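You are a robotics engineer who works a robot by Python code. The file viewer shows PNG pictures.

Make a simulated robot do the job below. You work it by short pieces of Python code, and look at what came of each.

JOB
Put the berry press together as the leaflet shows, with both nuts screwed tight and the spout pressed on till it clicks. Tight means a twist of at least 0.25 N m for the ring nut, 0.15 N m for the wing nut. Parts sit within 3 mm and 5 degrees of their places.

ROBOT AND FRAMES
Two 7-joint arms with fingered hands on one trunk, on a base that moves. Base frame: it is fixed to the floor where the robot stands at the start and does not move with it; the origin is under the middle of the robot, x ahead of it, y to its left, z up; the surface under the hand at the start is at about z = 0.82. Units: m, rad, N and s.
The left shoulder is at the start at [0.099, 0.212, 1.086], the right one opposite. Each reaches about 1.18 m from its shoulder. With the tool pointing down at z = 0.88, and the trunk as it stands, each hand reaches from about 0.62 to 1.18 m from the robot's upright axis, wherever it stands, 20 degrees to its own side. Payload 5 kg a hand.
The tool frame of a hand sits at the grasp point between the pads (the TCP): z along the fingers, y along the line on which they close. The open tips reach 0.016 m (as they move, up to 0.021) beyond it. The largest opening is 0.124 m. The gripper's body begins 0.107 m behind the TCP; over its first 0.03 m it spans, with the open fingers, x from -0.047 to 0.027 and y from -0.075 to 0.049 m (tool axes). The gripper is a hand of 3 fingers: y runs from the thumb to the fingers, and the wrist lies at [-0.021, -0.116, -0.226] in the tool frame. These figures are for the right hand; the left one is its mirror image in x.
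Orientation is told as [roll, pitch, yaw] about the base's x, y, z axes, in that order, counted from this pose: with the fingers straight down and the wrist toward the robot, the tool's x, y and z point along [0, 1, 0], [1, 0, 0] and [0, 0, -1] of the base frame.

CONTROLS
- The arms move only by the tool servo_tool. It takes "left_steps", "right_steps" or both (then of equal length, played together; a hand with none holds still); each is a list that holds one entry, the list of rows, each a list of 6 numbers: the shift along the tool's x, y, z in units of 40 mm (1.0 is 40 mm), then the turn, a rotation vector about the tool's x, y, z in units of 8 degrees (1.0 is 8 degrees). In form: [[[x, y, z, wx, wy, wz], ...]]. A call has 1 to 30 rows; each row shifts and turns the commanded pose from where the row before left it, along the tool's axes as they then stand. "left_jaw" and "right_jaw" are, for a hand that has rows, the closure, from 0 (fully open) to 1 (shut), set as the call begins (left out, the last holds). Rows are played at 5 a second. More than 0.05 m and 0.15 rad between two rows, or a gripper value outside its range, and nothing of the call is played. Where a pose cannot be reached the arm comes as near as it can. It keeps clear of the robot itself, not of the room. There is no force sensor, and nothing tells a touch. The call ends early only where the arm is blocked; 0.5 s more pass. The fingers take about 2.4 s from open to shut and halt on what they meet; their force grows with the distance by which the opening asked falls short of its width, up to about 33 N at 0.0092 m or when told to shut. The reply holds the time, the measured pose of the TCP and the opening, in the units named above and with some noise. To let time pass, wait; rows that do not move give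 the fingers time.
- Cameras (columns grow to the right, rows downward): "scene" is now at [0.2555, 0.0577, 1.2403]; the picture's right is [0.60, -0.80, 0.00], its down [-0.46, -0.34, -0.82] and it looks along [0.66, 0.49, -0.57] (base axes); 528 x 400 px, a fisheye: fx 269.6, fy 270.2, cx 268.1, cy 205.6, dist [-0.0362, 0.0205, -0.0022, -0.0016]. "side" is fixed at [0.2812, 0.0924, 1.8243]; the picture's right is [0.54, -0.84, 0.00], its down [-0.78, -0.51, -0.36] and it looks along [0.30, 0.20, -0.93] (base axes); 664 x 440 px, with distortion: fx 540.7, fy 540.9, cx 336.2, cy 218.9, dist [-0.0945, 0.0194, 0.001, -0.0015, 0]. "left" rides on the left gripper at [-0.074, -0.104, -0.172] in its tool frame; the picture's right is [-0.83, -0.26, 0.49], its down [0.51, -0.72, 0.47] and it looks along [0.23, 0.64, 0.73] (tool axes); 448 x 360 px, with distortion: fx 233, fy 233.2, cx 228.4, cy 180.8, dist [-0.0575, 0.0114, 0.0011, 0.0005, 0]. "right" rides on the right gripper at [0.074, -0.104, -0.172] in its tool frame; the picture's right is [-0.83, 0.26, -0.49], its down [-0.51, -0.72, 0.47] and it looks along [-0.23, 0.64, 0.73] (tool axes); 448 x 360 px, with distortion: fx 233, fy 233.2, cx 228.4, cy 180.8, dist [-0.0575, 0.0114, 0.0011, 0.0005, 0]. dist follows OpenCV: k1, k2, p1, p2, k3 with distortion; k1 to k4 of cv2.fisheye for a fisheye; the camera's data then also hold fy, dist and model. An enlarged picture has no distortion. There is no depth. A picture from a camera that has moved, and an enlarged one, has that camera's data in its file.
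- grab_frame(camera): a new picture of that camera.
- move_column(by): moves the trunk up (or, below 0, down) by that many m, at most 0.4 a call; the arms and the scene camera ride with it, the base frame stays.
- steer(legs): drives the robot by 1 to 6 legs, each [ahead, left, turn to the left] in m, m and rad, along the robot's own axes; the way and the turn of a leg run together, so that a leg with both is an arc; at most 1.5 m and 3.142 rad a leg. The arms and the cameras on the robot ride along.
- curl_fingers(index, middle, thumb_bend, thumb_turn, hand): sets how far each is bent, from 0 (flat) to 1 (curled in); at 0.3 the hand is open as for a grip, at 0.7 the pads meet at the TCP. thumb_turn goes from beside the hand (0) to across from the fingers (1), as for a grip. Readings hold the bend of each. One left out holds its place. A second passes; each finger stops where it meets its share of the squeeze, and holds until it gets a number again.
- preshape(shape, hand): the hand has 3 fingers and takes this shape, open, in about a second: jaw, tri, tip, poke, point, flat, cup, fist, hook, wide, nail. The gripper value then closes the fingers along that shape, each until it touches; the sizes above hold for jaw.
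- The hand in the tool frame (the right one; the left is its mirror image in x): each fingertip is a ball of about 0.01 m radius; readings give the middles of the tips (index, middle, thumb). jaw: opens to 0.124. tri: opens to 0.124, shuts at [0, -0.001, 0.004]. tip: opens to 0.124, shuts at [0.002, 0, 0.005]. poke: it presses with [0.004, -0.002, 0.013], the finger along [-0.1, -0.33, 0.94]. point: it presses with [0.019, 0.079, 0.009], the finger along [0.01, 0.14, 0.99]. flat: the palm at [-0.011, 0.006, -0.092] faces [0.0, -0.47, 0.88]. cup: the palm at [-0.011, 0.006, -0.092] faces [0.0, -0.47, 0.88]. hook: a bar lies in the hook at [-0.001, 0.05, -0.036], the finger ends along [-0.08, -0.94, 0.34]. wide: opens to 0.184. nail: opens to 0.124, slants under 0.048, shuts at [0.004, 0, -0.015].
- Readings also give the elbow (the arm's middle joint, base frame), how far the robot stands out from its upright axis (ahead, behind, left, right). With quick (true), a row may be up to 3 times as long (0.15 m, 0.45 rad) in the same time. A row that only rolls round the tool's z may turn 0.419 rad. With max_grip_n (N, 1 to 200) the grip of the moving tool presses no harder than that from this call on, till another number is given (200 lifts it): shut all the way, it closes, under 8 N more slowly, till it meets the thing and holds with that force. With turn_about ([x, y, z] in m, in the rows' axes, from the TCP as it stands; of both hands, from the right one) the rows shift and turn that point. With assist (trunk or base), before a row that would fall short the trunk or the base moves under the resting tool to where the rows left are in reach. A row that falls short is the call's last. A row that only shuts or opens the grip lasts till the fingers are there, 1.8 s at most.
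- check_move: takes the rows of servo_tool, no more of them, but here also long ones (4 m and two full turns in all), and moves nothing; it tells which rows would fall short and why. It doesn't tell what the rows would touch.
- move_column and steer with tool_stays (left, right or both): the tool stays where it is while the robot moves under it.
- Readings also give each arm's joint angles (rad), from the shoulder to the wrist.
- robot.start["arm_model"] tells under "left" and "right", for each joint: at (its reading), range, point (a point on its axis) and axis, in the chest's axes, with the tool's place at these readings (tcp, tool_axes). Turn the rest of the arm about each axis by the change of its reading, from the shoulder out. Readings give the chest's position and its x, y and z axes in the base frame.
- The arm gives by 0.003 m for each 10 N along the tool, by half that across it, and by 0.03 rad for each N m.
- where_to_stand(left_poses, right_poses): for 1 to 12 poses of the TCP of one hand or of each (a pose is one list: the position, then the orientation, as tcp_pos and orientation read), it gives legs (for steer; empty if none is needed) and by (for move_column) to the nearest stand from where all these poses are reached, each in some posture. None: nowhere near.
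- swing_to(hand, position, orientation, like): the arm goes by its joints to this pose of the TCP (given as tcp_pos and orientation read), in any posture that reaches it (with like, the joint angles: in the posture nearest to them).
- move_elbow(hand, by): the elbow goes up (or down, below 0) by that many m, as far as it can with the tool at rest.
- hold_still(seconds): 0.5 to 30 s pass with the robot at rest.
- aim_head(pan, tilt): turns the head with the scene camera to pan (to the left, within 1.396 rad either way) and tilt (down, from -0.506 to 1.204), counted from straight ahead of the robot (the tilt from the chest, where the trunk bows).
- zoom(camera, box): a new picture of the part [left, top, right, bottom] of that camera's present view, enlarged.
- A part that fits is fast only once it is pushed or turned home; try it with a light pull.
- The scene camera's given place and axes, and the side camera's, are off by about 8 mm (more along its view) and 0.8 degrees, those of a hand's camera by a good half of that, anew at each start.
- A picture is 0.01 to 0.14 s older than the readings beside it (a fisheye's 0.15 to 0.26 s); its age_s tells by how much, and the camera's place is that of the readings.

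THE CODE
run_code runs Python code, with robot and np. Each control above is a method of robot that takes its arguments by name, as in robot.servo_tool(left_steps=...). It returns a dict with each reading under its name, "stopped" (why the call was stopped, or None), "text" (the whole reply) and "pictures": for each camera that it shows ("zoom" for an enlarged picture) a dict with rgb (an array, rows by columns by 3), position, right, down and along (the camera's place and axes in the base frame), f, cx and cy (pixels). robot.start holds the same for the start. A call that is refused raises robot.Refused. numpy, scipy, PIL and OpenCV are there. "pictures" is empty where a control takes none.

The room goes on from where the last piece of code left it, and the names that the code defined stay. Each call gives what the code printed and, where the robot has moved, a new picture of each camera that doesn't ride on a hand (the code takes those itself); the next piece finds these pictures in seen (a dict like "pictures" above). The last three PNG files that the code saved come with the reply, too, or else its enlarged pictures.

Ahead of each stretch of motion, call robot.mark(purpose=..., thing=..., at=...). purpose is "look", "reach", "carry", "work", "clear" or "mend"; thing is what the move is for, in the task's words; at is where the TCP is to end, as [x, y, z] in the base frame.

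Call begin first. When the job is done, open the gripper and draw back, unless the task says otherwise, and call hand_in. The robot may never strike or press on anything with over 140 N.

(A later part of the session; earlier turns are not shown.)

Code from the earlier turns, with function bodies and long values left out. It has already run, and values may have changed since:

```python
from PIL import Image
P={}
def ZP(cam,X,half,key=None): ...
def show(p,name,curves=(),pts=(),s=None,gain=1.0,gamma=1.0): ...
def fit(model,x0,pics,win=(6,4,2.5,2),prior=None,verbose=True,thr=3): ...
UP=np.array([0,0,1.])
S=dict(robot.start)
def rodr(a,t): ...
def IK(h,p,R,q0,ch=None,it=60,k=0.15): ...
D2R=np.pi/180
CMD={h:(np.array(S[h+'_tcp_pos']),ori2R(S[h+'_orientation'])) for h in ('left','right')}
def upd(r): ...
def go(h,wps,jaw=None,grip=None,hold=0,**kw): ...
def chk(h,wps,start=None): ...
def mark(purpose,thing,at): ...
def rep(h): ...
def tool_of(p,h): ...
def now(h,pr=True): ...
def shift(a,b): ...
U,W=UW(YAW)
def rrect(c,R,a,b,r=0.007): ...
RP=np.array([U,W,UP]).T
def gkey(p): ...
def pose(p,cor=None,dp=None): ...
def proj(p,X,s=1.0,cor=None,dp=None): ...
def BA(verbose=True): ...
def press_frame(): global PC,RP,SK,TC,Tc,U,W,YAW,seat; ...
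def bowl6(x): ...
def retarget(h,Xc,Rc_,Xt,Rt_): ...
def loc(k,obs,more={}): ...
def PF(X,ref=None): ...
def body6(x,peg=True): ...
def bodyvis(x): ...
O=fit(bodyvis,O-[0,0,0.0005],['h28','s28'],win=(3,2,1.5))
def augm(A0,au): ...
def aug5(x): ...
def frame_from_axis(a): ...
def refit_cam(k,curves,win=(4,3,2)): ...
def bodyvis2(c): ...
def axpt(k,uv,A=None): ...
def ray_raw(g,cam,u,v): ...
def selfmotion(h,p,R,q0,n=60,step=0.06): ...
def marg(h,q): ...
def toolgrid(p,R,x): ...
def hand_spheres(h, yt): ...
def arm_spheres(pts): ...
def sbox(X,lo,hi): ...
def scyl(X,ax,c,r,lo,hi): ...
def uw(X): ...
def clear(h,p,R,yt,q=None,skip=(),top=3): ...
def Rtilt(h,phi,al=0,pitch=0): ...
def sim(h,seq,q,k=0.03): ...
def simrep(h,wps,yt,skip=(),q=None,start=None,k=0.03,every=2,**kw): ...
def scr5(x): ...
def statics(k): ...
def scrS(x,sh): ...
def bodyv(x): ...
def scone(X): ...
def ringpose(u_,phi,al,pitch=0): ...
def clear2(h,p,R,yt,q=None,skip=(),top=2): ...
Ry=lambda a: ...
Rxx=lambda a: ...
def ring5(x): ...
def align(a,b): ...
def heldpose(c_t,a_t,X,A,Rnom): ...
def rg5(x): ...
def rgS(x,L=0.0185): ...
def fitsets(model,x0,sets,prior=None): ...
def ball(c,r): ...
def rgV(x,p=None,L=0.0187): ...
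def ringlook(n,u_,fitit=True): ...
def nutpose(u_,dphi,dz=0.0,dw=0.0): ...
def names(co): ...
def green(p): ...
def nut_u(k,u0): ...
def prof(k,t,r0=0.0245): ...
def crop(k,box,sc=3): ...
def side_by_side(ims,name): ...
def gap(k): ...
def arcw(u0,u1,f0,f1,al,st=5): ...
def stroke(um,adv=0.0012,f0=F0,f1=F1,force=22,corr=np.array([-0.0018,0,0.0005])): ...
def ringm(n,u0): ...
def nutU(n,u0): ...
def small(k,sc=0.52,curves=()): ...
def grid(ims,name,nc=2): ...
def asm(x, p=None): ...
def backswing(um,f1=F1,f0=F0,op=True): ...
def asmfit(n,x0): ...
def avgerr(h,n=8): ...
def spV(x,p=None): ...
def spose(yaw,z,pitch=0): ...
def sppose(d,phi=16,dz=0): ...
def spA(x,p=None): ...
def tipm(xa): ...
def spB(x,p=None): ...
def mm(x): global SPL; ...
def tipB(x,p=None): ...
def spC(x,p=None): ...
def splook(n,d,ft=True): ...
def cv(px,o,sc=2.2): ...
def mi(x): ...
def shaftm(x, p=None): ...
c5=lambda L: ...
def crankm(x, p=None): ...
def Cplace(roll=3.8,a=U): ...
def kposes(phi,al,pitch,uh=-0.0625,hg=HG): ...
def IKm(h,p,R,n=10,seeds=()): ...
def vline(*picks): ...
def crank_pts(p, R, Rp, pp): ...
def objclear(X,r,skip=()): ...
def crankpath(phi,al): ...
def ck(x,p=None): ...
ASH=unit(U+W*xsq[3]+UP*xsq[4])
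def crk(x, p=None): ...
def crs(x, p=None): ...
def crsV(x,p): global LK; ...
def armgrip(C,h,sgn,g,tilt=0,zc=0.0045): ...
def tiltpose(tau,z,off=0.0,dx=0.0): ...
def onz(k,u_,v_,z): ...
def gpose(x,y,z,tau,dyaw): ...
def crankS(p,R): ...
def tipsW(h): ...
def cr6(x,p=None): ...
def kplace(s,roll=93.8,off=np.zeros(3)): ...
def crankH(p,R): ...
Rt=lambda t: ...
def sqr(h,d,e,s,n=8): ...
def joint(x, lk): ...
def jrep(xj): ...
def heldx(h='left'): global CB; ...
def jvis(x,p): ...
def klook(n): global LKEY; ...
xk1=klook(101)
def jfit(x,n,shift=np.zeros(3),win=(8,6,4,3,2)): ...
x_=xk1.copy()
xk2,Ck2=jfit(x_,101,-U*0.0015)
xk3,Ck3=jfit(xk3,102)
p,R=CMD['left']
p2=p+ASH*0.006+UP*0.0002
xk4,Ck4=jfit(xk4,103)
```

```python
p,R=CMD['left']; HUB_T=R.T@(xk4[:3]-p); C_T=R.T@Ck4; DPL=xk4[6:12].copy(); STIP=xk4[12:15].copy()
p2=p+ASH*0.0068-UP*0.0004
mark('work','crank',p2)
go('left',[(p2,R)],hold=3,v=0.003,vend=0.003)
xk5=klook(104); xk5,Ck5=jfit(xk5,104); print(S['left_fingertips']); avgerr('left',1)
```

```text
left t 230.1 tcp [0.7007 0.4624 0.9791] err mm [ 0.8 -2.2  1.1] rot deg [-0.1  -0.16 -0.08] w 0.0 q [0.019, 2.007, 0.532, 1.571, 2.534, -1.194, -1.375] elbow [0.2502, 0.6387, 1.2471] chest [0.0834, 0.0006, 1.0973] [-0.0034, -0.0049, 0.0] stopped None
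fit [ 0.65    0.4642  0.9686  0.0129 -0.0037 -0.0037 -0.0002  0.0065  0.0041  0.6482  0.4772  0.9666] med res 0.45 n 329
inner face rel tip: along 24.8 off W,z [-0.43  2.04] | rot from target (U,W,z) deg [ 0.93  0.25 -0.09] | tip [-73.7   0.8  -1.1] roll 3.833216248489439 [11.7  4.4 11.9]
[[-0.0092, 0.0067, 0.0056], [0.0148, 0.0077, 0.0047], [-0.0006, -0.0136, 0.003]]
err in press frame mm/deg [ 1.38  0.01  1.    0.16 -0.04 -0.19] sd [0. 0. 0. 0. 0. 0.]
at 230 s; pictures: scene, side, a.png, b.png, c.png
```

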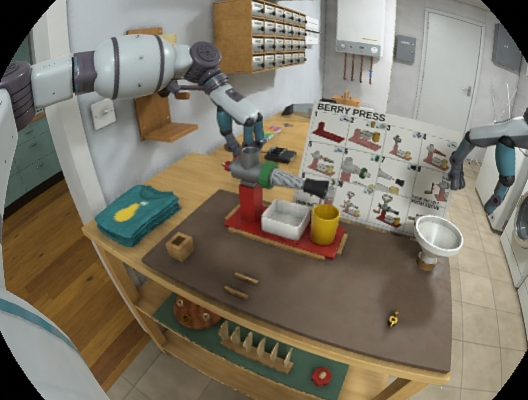

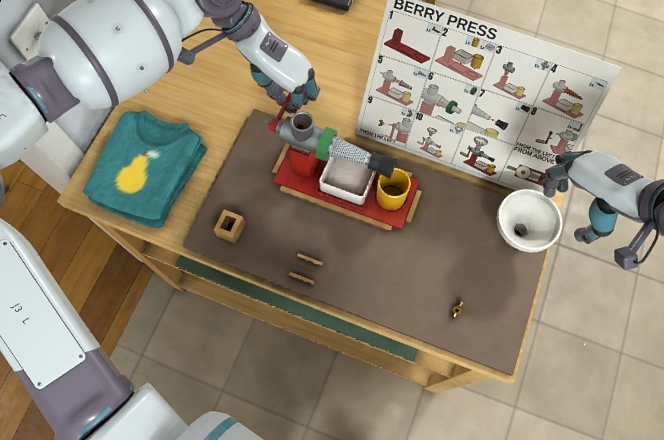

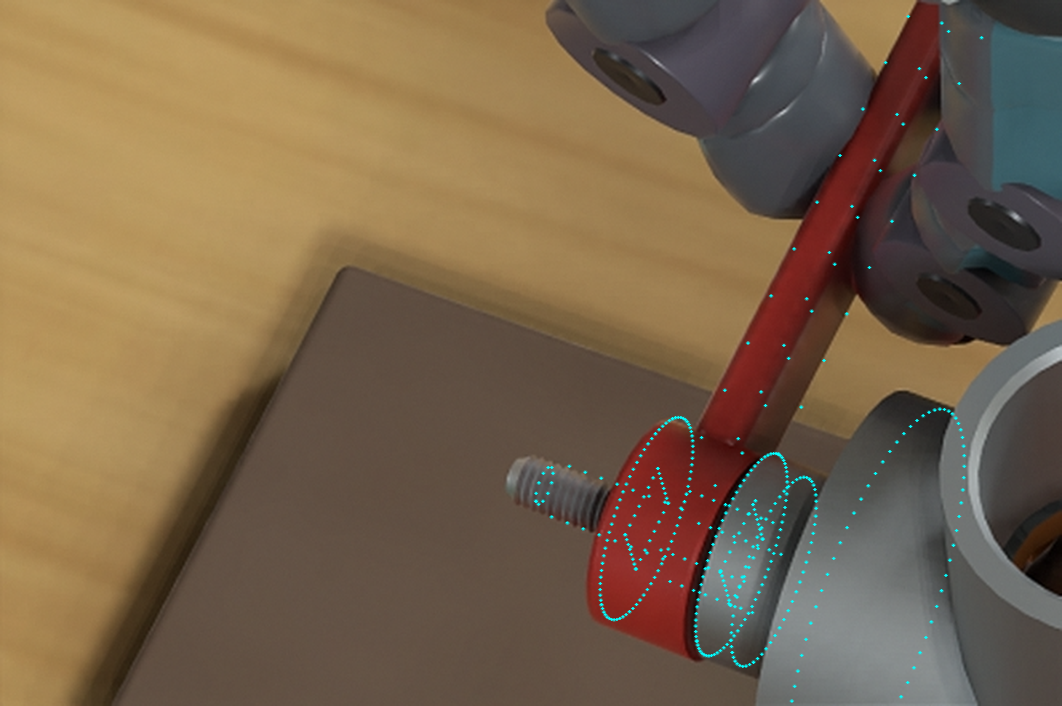

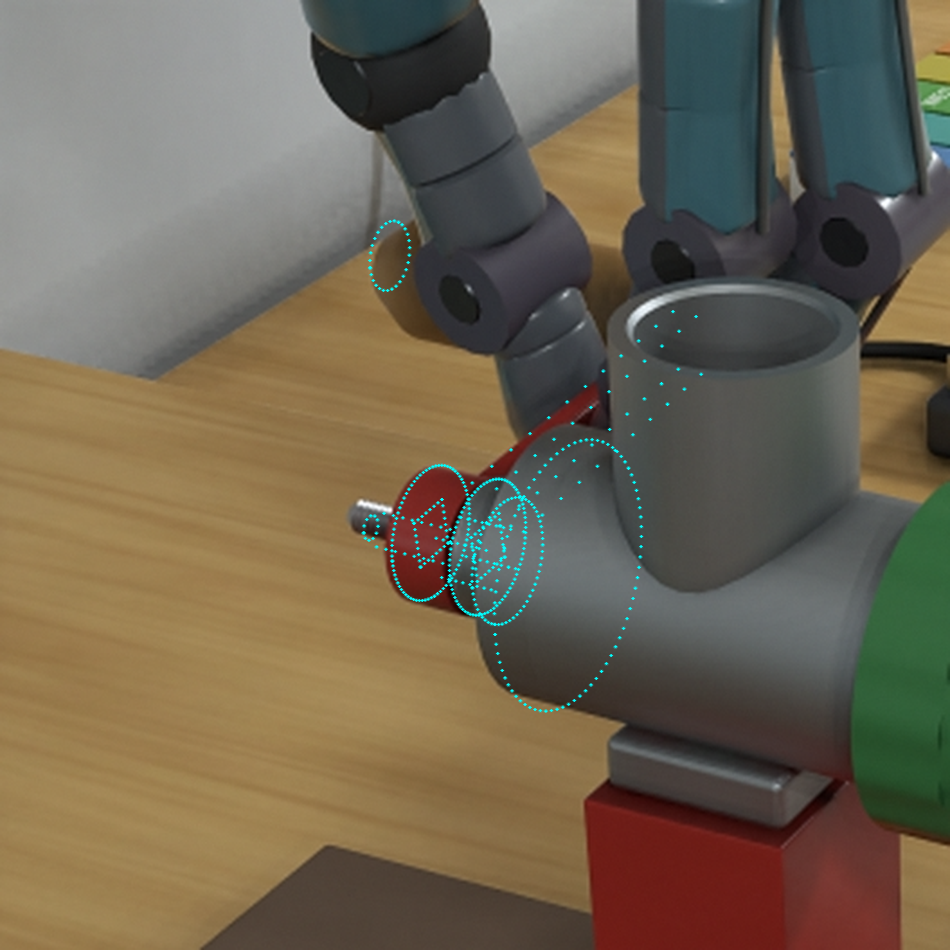

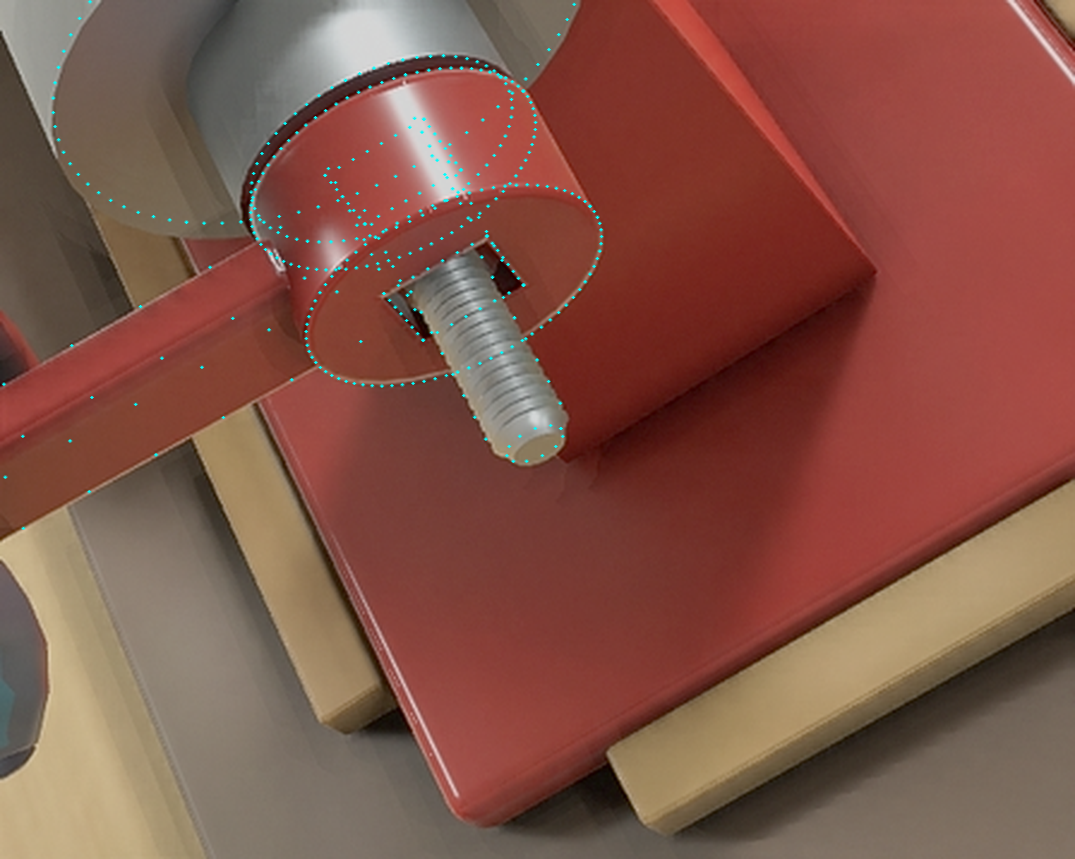

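```python
AXP=O+W*0.0003+UP*0.0008-U*0.056
p0,R0_=CMD['left']; p0=p0-ASH*0.0008
def kturn(d):
    Q=rodr(ASH,-d*D2R); return AXP+Q@(p0-AXP),Q@R0_
wps=[kturn(d) for d in np.arange(4,53,4)]
o=sim('left',wps,S['left_joint angles'],k=0.05)
for d,(p,R),(q,e,m,pts) in zip(np.arange(4,53,4),wps,o): print(d,'e%.3f m%.2f'%(e,m),np.round(q,2),np.round(pts[3],2),clear('left',p,R,0.016,q,(),3))
chk('left',[kturn(d) for d in (10,20,30,40,46,52)])
```

```text
4 e0.000 m0.29 [-0.05  2.04  0.55  1.52  2.57 -1.24 -1.38] [0.27 0.63 1.25] [(3, 'neck', 'idx0'), (6, 'barrel', 'idx2'), (19, 'boss', 'idx2')]
8 e0.000 m0.25 [-0.09  2.06  0.56  1.47  2.61 -1.29 -1.37] [0.28 0.62 1.26] [(6, 'barrel', 'idx2'), (7, 'neck', 'idx0'), (19, 'boss', 'idx2')]
12 e0.000 m0.22 [-0.14  2.09  0.58  1.42  2.64 -1.35 -1.35] [0.3  0.62 1.25] [(6, 'barrel', 'idx2'), (10, 'neck', 'idx0'), (19, 'boss', 'idx2')]
16 e0.000 m0.19 [-0.19  2.12  0.6   1.37  2.67 -1.41 -1.34] [0.31 0.61 1.25] [(6, 'barrel', 'idx2'), (13, 'neck', 'idx1'), (19, 'boss', 'idx2')]
20 e0.000 m0.17 [-0.24  2.14  0.62  1.32  2.7  -1.46 -1.33] [0.33 0.6  1.25] [(6, 'barrel', 'idx2'), (15, 'neck', 'idx1'), (18, 'post', 'idx2')]
24 e0.000 m0.14 [-0.29  2.16  0.64  1.28  2.72 -1.52 -1.31] [0.34 0.6  1.24] [(6, 'barrel', 'idx2'), (16, 'neck', 'idx1'), (16, 'post', 'idx2')]
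28 e0.000 m0.12 [-0.34  2.18  0.66  1.23  2.74 -1.58 -1.29] [0.35 0.59 1.24] [(6, 'barrel', 'idx2'), (14, 'post', 'idx2'), (16, 'neck', 'idx1')]
32 e0.000 m0.10 [-0.39  2.2   0.69  1.18  2.76 -1.64 -1.26] [0.37 0.58 1.23] [(6, 'barrel', 'idx2'), (13, 'post', 'idx2'), (16, 'neck', 'idx1')]
36 e0.000 m0.08 [-0.43  2.22  0.71  1.13  2.78 -1.7  -1.24] [0.38 0.58 1.22] [(6, 'barrel', 'idx2'), (11, 'post', 'idx2'), (16, 'neck', 'idx1')]
40 e0.000 m0.06 [-0.48  2.24  0.73  1.09  2.8  -1.76 -1.21] [0.39 0.57 1.21] [(6, 'barrel', 'idx2'), (9, 'post', 'idx2'), (16, 'neck', 'idx1')]
44 e0.000 m0.05 [-0.53  2.26  0.76  1.04  2.82 -1.81 -1.18] [0.4  0.57 1.2 ] [(6, 'barrel', 'idx2'), (8, 'post', 'idx2'), (17, 'neck', 'idx1')]
48 e0.000 m0.03 [-0.57  2.27  0.78  1.    2.83 -1.87 -1.15] [0.41 0.56 1.19] [(6, 'barrel', 'idx2'), (6, 'post', 'idx2'), (17, 'neck', 'idx1')]
52 e0.000 m0.01 [-0.62  2.29  0.8   0.96  2.85 -1.93 -1.12] [0.42 0.56 1.18] [(5, 'post', 'idx2'), (6, 'barrel', 'idx2'), (18, 'boss', 'idx2')]
every row is in reach
left fingertips at the last pose, as now bent (base frame): [[0.681, 0.454, 0.941], [0.697, 0.456, 0.923], [0.684, 0.475, 0.935]]
at 230 s; pictures: scene, side
```

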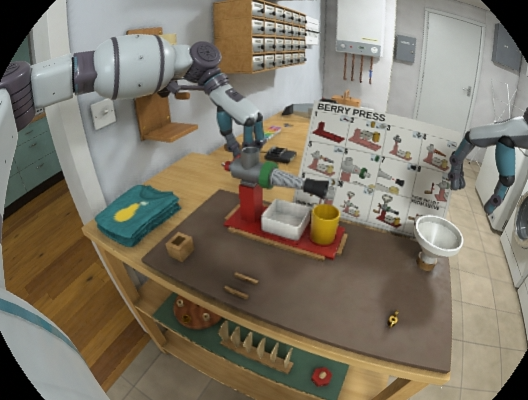

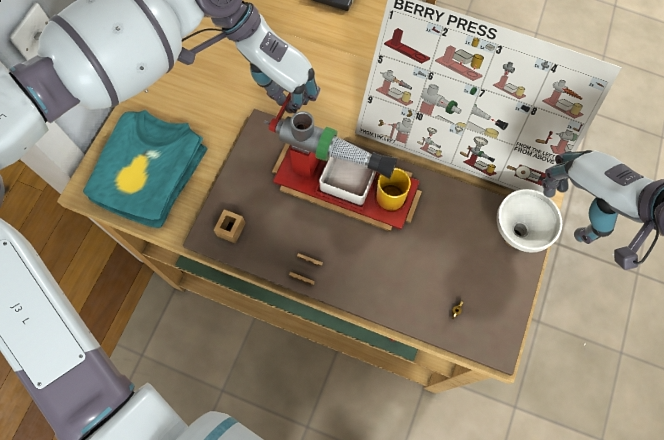

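```python
ZP('side',O-U*0.03+W*0.015,0.05,'s105'); ZP('left',O-U*0.062,0.04,'l105')
mark('work','crank',kturn(34)[0])
go('left',[kturn(5),kturn(10)],hold=3,wv=0.06,blend=0)
ZP('side',O-U*0.03+W*0.015,0.05,'s106'); ZP('left',O-U*0.062,0.04,'l106'); avgerr('left',1); print(S['left_fingertips'])
grid([small(k,0.6) for k in('s105','s106','l105','l106')],'a.png')
```

```text
left t 231.8 tcp [0.7028 0.4649 0.9706] err mm [ 2.1 -0.7  1.2] rot deg [ 0.16 -0.27 -0.22] w 0.0 q [-0.115, 2.066, 0.607, 1.449, 2.602, -1.337, -1.342] elbow [0.2892, 0.6208, 1.2452] chest [0.0833, 0.0005, 1.0971] [-0.0034, -0.0049, 0.0] stopped None
err in press frame mm/deg [ 1.07 -0.19  1.65  0.38 -0.01 -0.14] sd [0. 0. 0. 0. 0. 0.]
[[-0.0092, 0.0067, 0.0056], [0.0148, 0.0077, 0.0047], [-0.0006, -0.0136, 0.003]]
at 232 s; pictures: scene, side, tmp.png, a.png
```

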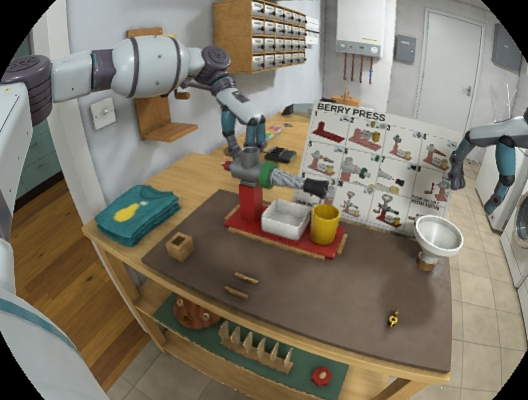

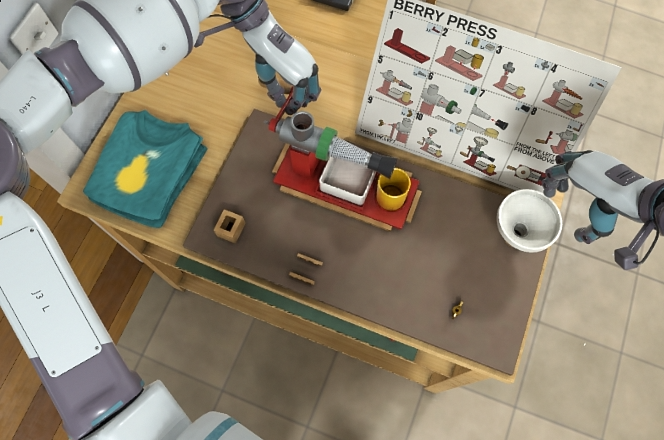

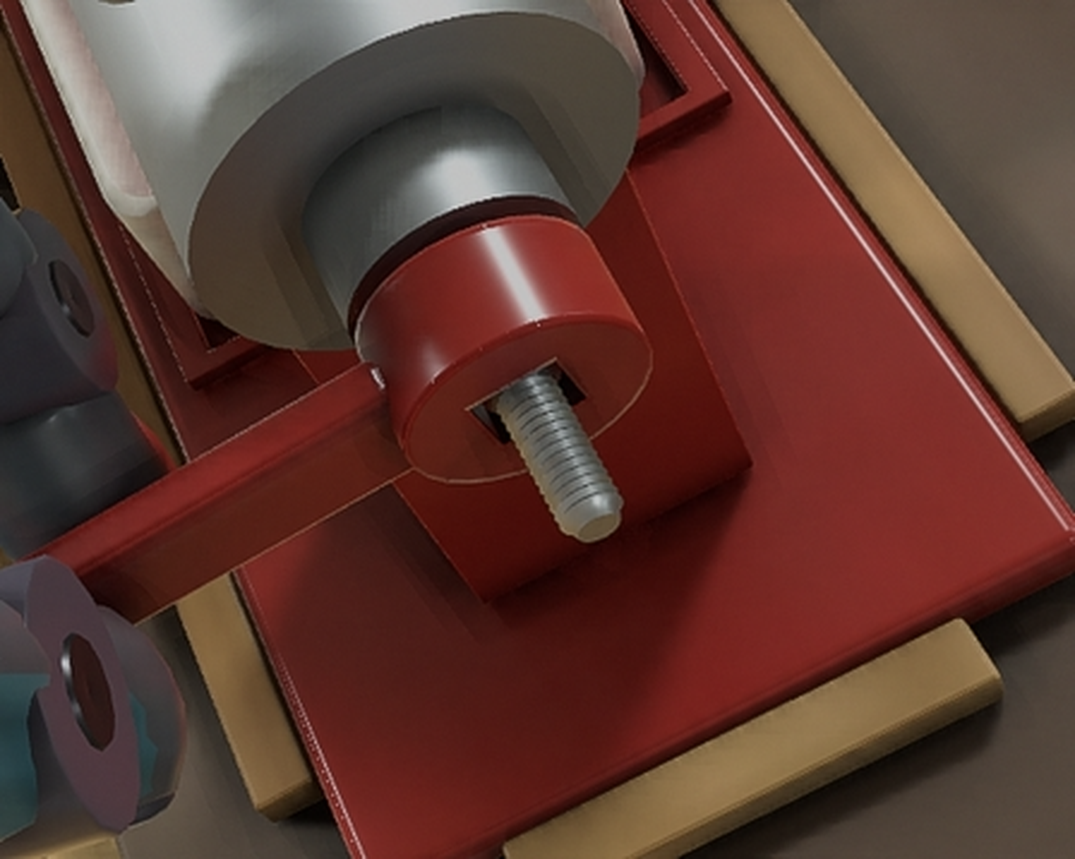

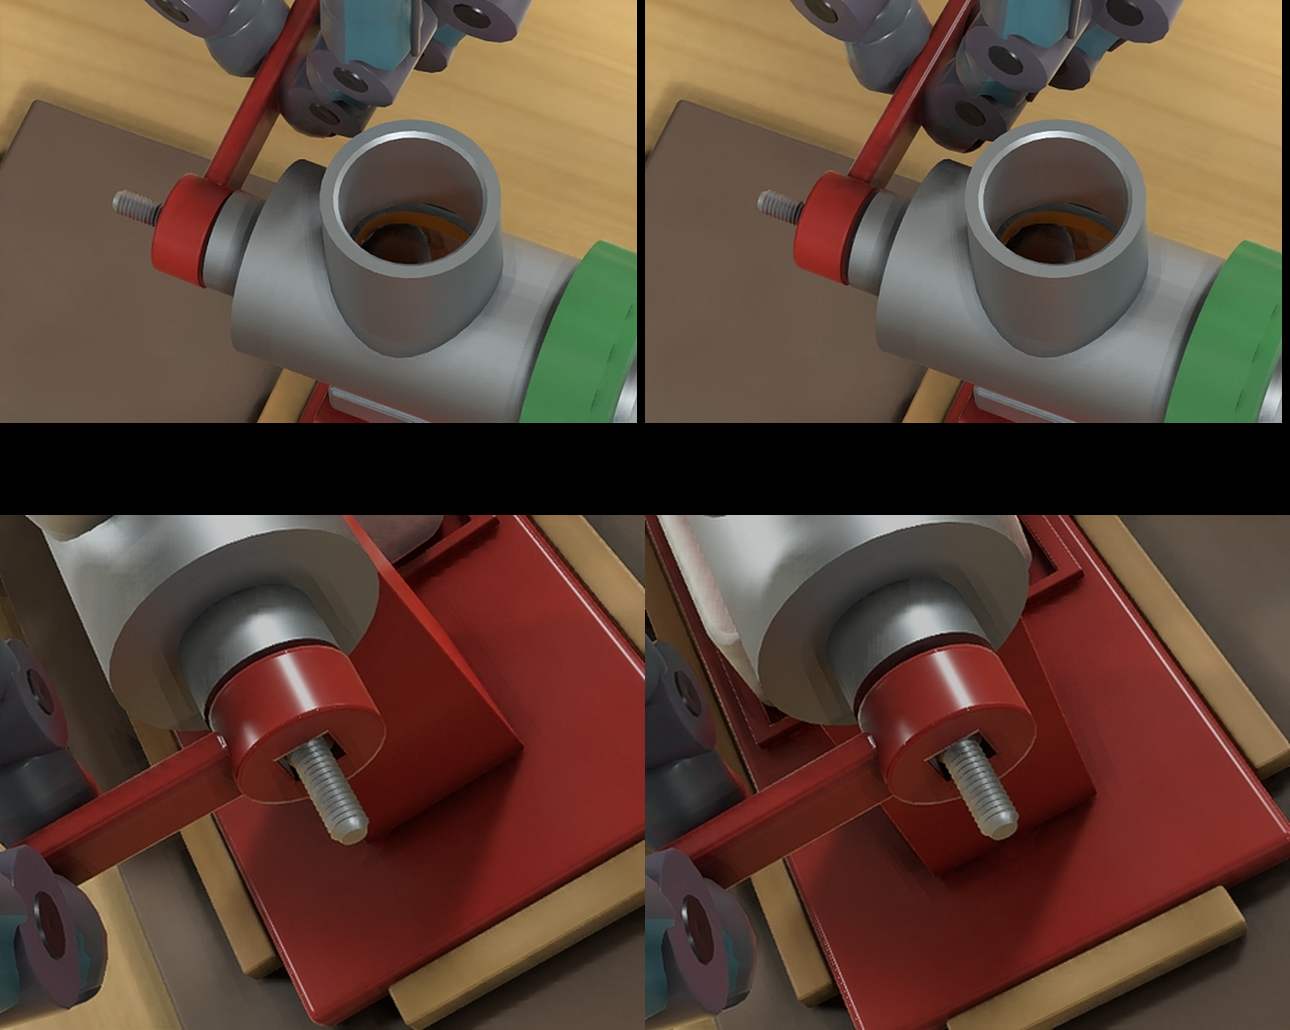

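```python
import inspect
for c in ('side','scene','left','right'):
    g=robot.grab_frame(camera=c)['pictures'][c]; g['cam']=c; P['cur_'+c]=g
Image.fromarray(np.array(Image.fromarray(P['cur_side']['rgb']).resize((1062,704),Image.LANCZOS))).save('a.png')
Image.fromarray(np.array(Image.fromarray(P['cur_scene']['rgb']).resize((950,720),Image.LANCZOS))).save('b.png')
Image.fromarray(np.array(Image.fromarray(P['cur_left']['rgb']).resize((1075,864),Image.LANCZOS))).save('c.png')
print([k for k in P.keys()])
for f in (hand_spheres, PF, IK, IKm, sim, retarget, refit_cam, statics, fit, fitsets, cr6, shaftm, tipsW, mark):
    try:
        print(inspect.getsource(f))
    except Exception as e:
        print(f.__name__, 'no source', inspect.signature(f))
```

```text
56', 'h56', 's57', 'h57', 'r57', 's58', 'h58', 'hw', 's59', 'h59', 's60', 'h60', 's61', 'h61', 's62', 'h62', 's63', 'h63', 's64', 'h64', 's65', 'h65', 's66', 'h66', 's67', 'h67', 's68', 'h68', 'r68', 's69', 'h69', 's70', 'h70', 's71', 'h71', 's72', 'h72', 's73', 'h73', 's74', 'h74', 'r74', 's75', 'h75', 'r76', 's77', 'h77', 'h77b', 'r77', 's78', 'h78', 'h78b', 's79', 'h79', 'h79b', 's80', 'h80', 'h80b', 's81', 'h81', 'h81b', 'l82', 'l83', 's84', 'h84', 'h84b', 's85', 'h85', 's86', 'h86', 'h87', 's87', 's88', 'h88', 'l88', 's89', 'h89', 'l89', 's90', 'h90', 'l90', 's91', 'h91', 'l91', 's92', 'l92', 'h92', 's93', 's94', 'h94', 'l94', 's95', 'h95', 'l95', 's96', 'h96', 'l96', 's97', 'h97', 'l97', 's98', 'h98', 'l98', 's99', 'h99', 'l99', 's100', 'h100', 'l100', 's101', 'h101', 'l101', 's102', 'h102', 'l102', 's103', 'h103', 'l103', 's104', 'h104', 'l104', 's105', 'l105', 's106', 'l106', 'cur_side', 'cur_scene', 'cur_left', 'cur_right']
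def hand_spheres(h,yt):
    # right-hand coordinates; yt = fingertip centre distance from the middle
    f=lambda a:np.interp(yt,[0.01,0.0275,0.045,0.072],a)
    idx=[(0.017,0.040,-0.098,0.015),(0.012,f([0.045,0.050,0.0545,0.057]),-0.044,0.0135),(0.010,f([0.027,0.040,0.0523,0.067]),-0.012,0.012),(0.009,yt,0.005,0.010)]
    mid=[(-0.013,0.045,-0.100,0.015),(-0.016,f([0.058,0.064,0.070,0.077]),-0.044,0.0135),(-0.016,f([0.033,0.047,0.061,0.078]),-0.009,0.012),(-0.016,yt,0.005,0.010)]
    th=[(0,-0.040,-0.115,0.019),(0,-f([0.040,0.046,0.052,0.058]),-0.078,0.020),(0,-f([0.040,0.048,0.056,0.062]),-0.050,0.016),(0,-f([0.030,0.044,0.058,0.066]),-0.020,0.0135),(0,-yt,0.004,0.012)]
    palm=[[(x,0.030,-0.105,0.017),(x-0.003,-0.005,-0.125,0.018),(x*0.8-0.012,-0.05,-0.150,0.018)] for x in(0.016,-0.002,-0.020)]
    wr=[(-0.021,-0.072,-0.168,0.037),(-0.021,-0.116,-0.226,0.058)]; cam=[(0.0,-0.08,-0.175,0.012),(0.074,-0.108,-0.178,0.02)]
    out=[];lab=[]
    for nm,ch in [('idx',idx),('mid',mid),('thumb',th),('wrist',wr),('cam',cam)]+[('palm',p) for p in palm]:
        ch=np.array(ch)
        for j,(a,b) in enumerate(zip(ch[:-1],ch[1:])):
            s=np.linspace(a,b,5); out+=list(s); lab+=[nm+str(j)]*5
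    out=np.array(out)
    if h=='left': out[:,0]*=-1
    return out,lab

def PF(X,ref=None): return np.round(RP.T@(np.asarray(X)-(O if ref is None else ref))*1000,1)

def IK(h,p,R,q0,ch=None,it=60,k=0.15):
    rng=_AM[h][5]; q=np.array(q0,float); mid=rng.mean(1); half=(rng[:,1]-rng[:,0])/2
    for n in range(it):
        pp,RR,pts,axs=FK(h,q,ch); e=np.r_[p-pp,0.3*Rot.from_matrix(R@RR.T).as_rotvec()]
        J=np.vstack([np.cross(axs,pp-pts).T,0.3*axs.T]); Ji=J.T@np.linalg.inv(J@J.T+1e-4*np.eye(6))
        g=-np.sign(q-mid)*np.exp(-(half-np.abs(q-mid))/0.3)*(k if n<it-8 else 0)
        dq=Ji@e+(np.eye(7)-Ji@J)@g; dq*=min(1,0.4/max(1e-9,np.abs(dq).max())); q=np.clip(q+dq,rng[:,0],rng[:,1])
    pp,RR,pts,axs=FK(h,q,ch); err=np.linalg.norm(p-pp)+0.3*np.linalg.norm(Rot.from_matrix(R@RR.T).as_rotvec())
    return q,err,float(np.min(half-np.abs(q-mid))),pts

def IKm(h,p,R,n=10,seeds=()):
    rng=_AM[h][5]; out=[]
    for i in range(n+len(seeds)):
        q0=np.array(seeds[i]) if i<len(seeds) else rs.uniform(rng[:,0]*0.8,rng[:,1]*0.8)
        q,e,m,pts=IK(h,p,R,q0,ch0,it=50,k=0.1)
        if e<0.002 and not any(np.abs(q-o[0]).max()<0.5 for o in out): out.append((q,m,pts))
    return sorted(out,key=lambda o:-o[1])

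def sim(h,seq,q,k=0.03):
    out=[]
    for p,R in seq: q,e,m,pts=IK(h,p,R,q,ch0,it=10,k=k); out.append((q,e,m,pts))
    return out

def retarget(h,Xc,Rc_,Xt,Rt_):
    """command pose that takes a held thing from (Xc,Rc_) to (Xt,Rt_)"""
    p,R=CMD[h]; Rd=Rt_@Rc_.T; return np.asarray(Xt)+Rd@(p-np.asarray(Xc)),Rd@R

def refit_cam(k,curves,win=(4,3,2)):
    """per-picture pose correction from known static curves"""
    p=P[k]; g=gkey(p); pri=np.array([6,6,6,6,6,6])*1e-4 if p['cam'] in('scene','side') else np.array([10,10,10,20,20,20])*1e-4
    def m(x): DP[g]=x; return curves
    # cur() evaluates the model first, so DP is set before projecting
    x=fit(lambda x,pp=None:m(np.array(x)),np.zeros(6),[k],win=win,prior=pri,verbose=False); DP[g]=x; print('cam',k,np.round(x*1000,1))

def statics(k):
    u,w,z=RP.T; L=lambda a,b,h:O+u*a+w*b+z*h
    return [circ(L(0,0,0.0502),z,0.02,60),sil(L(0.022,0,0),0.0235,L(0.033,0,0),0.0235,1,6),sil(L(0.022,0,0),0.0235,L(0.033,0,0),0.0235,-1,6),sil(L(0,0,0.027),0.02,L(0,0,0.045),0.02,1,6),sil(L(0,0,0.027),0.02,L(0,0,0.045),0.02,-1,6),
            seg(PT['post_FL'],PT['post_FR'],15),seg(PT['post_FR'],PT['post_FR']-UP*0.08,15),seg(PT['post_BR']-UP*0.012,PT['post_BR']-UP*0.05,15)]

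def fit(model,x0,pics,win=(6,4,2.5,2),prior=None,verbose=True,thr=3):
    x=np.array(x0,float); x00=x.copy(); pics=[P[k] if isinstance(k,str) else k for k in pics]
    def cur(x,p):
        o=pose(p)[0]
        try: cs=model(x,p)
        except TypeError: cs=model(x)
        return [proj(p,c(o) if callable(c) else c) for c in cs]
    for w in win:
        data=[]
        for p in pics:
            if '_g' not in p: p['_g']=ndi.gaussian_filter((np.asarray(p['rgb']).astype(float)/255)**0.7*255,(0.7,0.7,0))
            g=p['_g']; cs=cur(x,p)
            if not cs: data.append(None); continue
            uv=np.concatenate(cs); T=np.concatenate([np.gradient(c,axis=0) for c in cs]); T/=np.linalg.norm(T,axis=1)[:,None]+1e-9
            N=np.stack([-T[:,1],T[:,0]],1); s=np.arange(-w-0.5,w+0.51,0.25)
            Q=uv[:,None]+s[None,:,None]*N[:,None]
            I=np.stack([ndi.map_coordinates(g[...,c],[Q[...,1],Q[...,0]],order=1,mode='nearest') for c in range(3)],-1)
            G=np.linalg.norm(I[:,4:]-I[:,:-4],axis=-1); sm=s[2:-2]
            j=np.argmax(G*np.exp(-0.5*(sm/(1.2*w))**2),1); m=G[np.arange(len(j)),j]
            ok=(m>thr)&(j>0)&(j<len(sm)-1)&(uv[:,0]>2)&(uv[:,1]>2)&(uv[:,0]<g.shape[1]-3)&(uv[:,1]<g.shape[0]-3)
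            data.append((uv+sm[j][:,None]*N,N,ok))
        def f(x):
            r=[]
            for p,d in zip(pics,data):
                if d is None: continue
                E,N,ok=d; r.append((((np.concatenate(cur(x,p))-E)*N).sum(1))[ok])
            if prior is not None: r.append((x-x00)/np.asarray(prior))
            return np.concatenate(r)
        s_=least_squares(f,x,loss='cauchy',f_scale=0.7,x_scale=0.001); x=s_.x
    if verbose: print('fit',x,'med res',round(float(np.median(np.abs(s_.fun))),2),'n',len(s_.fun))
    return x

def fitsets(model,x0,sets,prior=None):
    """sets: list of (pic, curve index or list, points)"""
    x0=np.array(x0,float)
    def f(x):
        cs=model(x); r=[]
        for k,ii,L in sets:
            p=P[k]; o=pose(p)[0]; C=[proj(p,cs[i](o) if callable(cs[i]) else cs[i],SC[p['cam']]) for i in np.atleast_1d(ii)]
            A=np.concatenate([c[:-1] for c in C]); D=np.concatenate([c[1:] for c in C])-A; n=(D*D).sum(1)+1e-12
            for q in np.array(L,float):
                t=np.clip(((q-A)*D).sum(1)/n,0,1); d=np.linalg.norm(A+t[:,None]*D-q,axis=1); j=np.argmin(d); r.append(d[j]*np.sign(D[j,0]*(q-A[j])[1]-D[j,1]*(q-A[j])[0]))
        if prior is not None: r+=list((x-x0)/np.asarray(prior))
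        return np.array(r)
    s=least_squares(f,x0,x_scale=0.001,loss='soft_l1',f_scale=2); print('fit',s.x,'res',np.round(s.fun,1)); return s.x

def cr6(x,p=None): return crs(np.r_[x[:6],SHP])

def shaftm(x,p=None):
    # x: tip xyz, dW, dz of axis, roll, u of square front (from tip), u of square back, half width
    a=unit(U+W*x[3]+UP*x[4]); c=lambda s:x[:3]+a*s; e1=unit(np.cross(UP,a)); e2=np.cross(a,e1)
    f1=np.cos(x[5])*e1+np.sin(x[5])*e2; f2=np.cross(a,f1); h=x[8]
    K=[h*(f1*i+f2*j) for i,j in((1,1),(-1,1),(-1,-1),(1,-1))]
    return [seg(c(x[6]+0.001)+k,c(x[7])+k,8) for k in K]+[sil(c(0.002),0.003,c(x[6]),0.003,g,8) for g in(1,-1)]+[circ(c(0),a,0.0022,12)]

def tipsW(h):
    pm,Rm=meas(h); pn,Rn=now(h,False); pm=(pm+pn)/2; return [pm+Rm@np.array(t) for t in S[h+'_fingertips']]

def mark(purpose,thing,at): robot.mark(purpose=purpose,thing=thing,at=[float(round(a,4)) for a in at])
at 232 s; pictures: a.png, b.png, c.png
```

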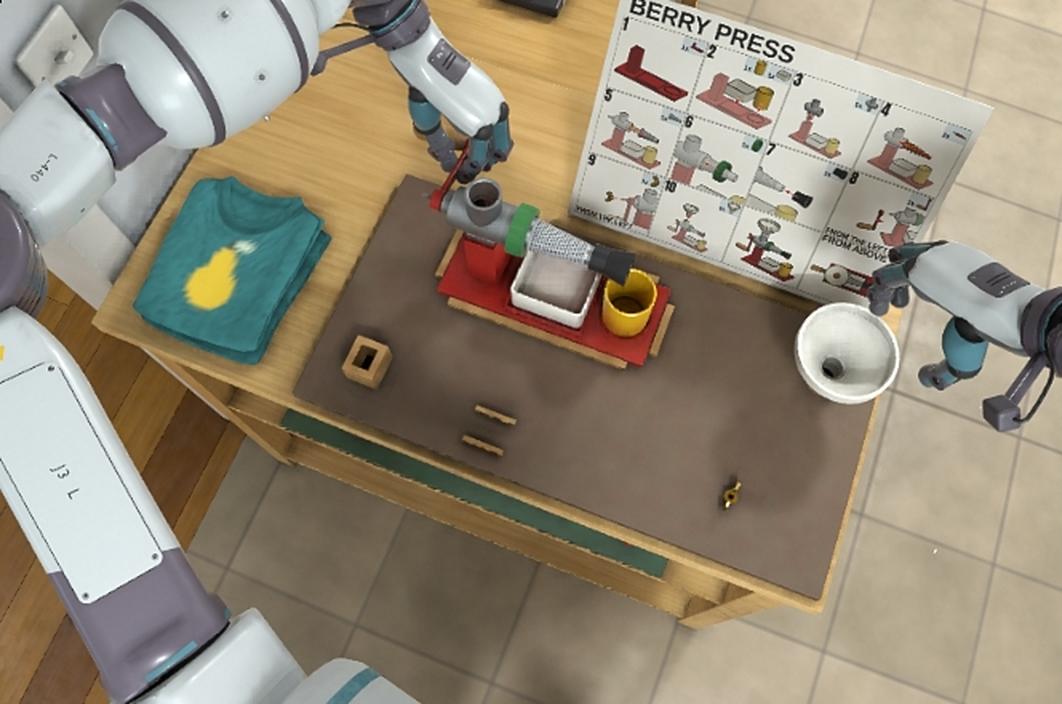

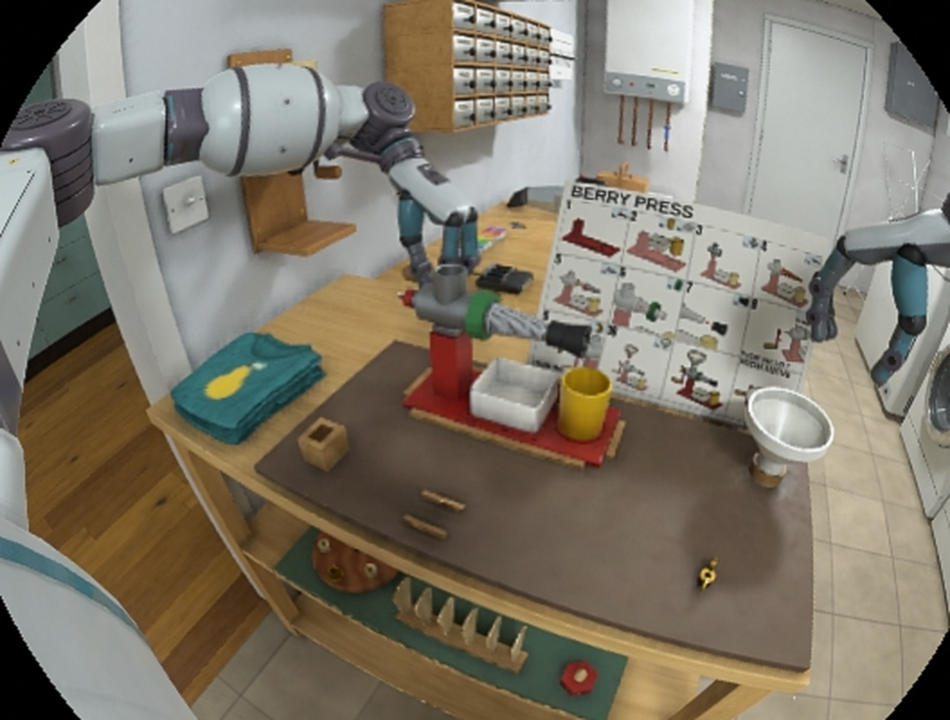

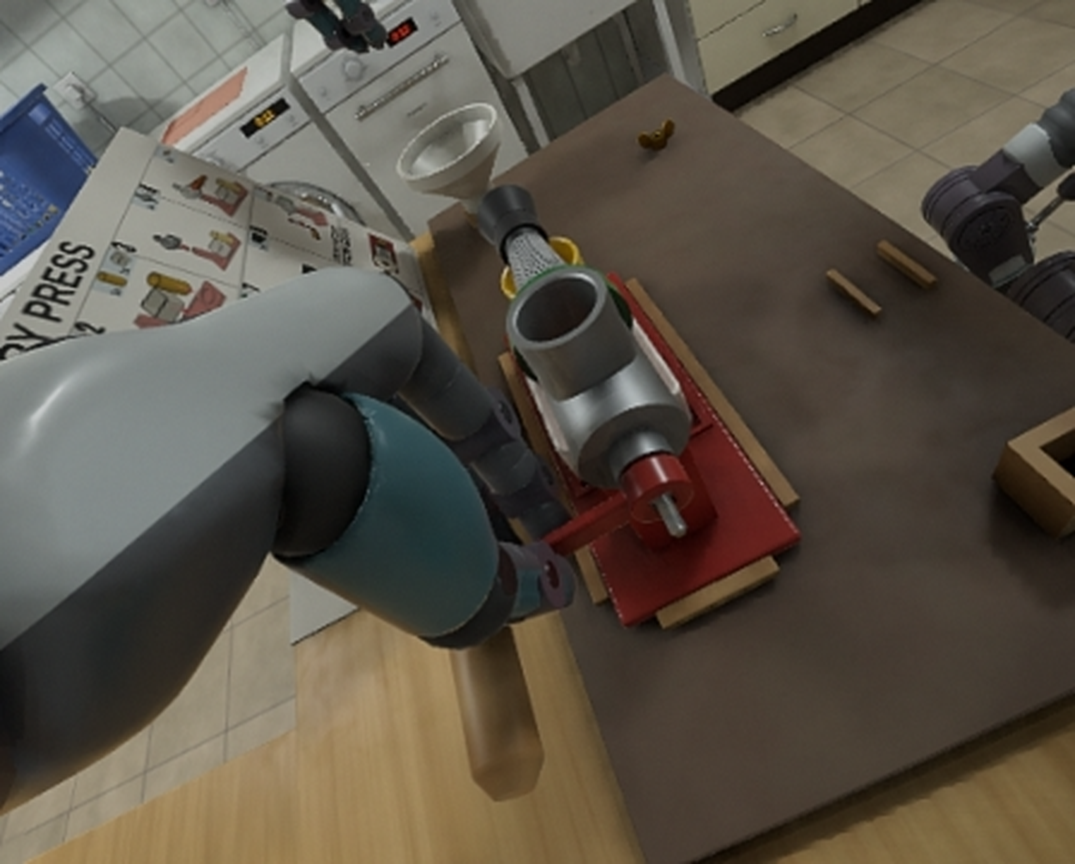

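```python
e10=avgerr('left',3)
mark('work','crank',kturn(34)[0])
r=go('left',[kturn(d) for d in (12,14,16,18)],blend=0,wv=0.06,hold=2)
e18=avgerr('left',3)
Xk=O+RP@np.array([-0.075,0.03,-0.01])
ZP('left',Xk,0.07,'l107'); ZP('scene',Xk,0.08,'h107'); ZP('side',Xk,0.08,'s107')
show('l107','a.png'); show('h107','b.png'); show('s107','c.png')
```

```text
err in press frame mm/deg [ 1.07 -0.19  1.65  0.38 -0.01 -0.14] sd [0. 0. 0. 0. 0. 0.]
left t 233.1 tcp [0.7011 0.4648 0.9633] err mm [ 0.8 -0.8  0.8] rot deg [ 0.26  0.   -0.13] w 0.0 q [-0.229, 2.108, 0.677, 1.349, 2.642, -1.457, -1.3] elbow [0.3192, 0.6119, 1.2367] chest [0.0832, 0.0005, 1.0975] [-0.0034, -0.0049, 0.0] stopped None
err in press frame mm/deg [ 1.32  1.2   0.24  0.22  0.21 -0.01] sd [0. 0. 0. 0. 0. 0.]
at 233 s; pictures: scene, side, a.png, b.png, c.png
```

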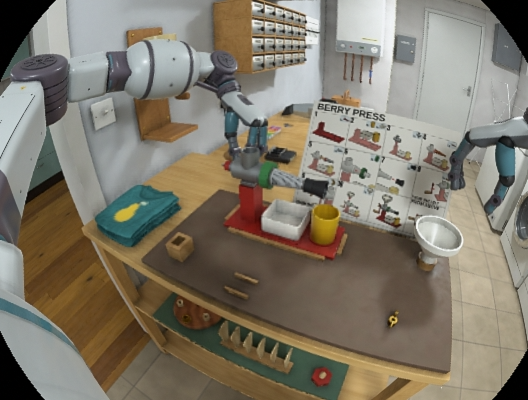

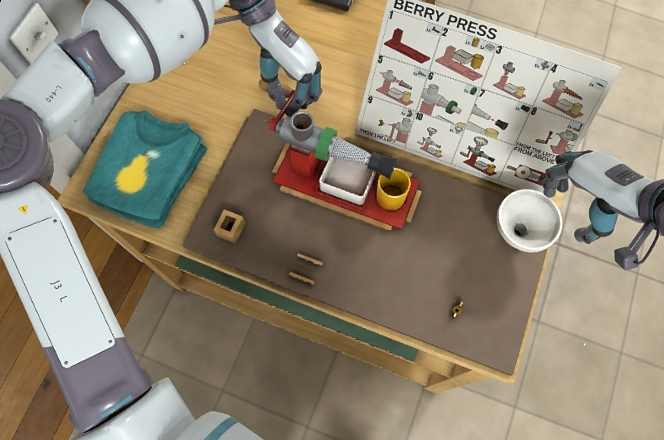

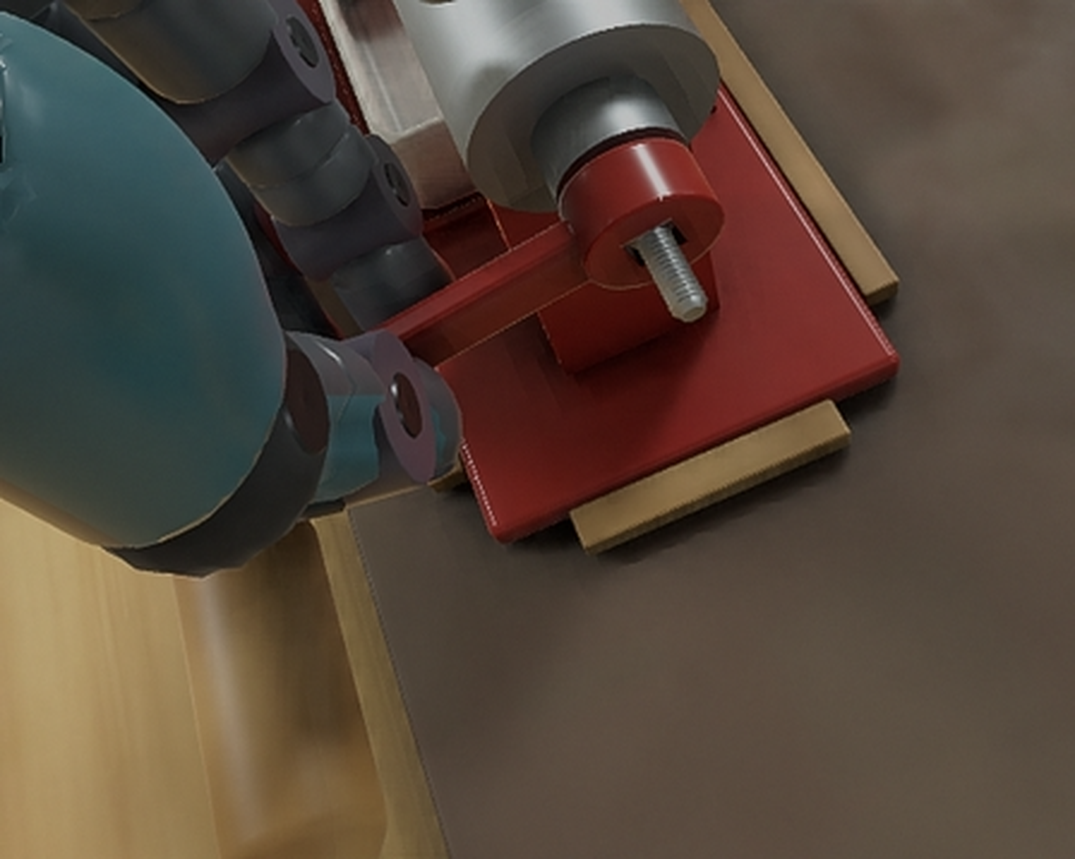

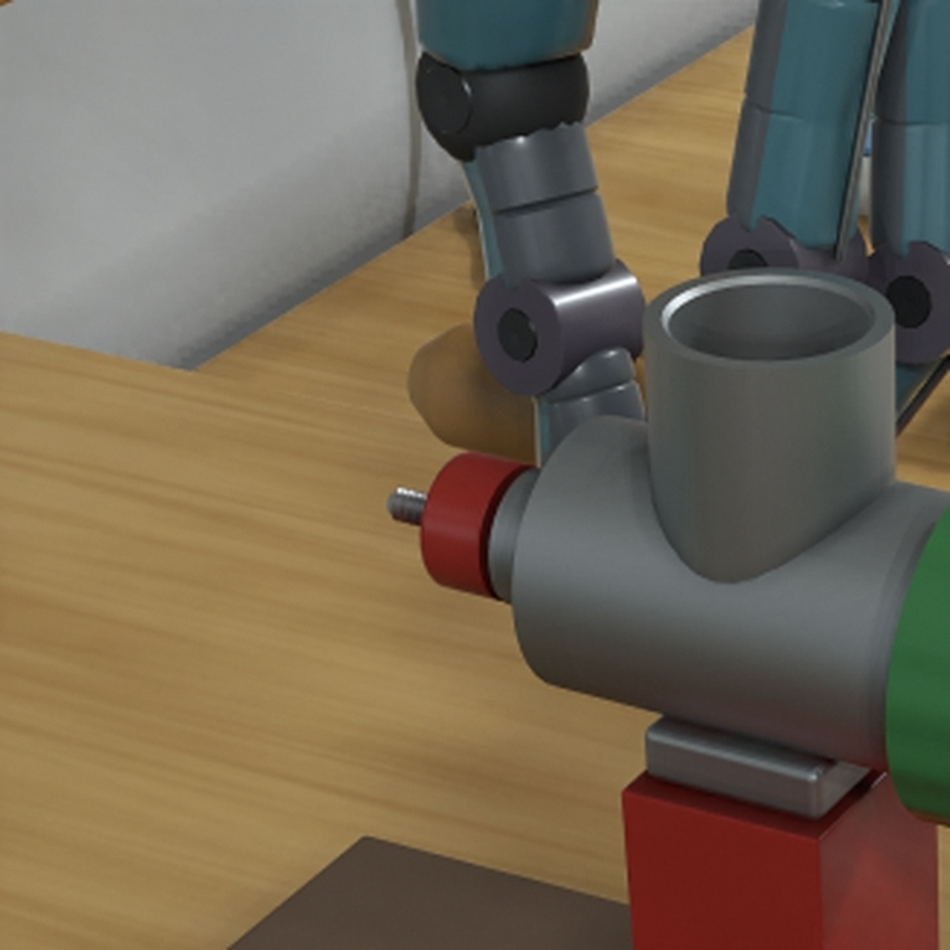

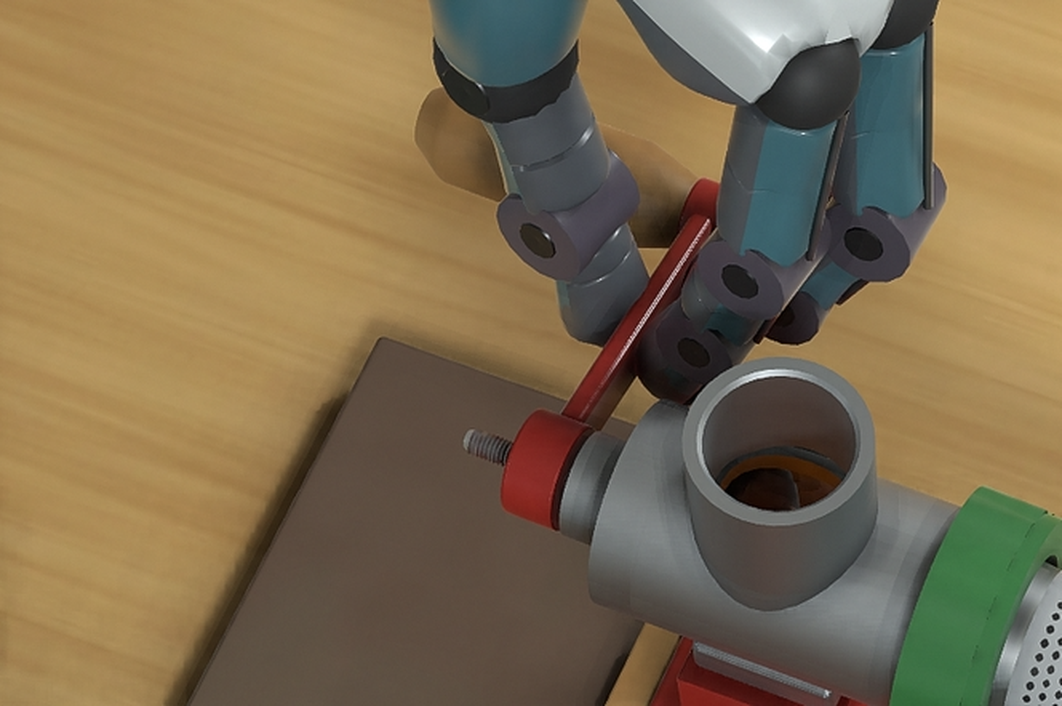

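```python
_=simrep('left',[kturn(d) for d in (22,26,30,34,38)],0.016,blend=0,wv=0.08,every=1)
```

```text
0 [-52.6  49.5  -7.4] e0.000 m0.20 elb [0.33 0.61 1.24] [(6, 'barrel', 'idx2'), (15, 'neck', 'idx1')]
1 [-52.6  48.8 -10.9] e0.000 m0.17 elb [0.34 0.6  1.24] [(6, 'barrel', 'idx2'), (16, 'neck', 'idx1')]
2 [-52.7  47.7 -14.6] e0.000 m0.13 elb [0.36 0.59 1.23] [(6, 'barrel', 'idx2'), (14, 'post', 'idx2')]
3 [-52.8  46.5 -18. ] e0.000 m0.11 elb [0.37 0.58 1.22] [(6, 'barrel', 'idx2'), (12, 'post', 'idx2')]
4 [-52.8  45.5 -20.3] e0.000 m0.09 elb [0.38 0.58 1.22] [(6, 'barrel', 'idx2'), (11, 'post', 'idx2')]
5 [-52.8  44.8 -21.8] e0.000 m0.08 elb [0.38 0.58 1.21] [(6, 'barrel', 'idx2'), (10, 'post', 'idx2')]
at 233 s; pictures: none, as the robot has not moved
```

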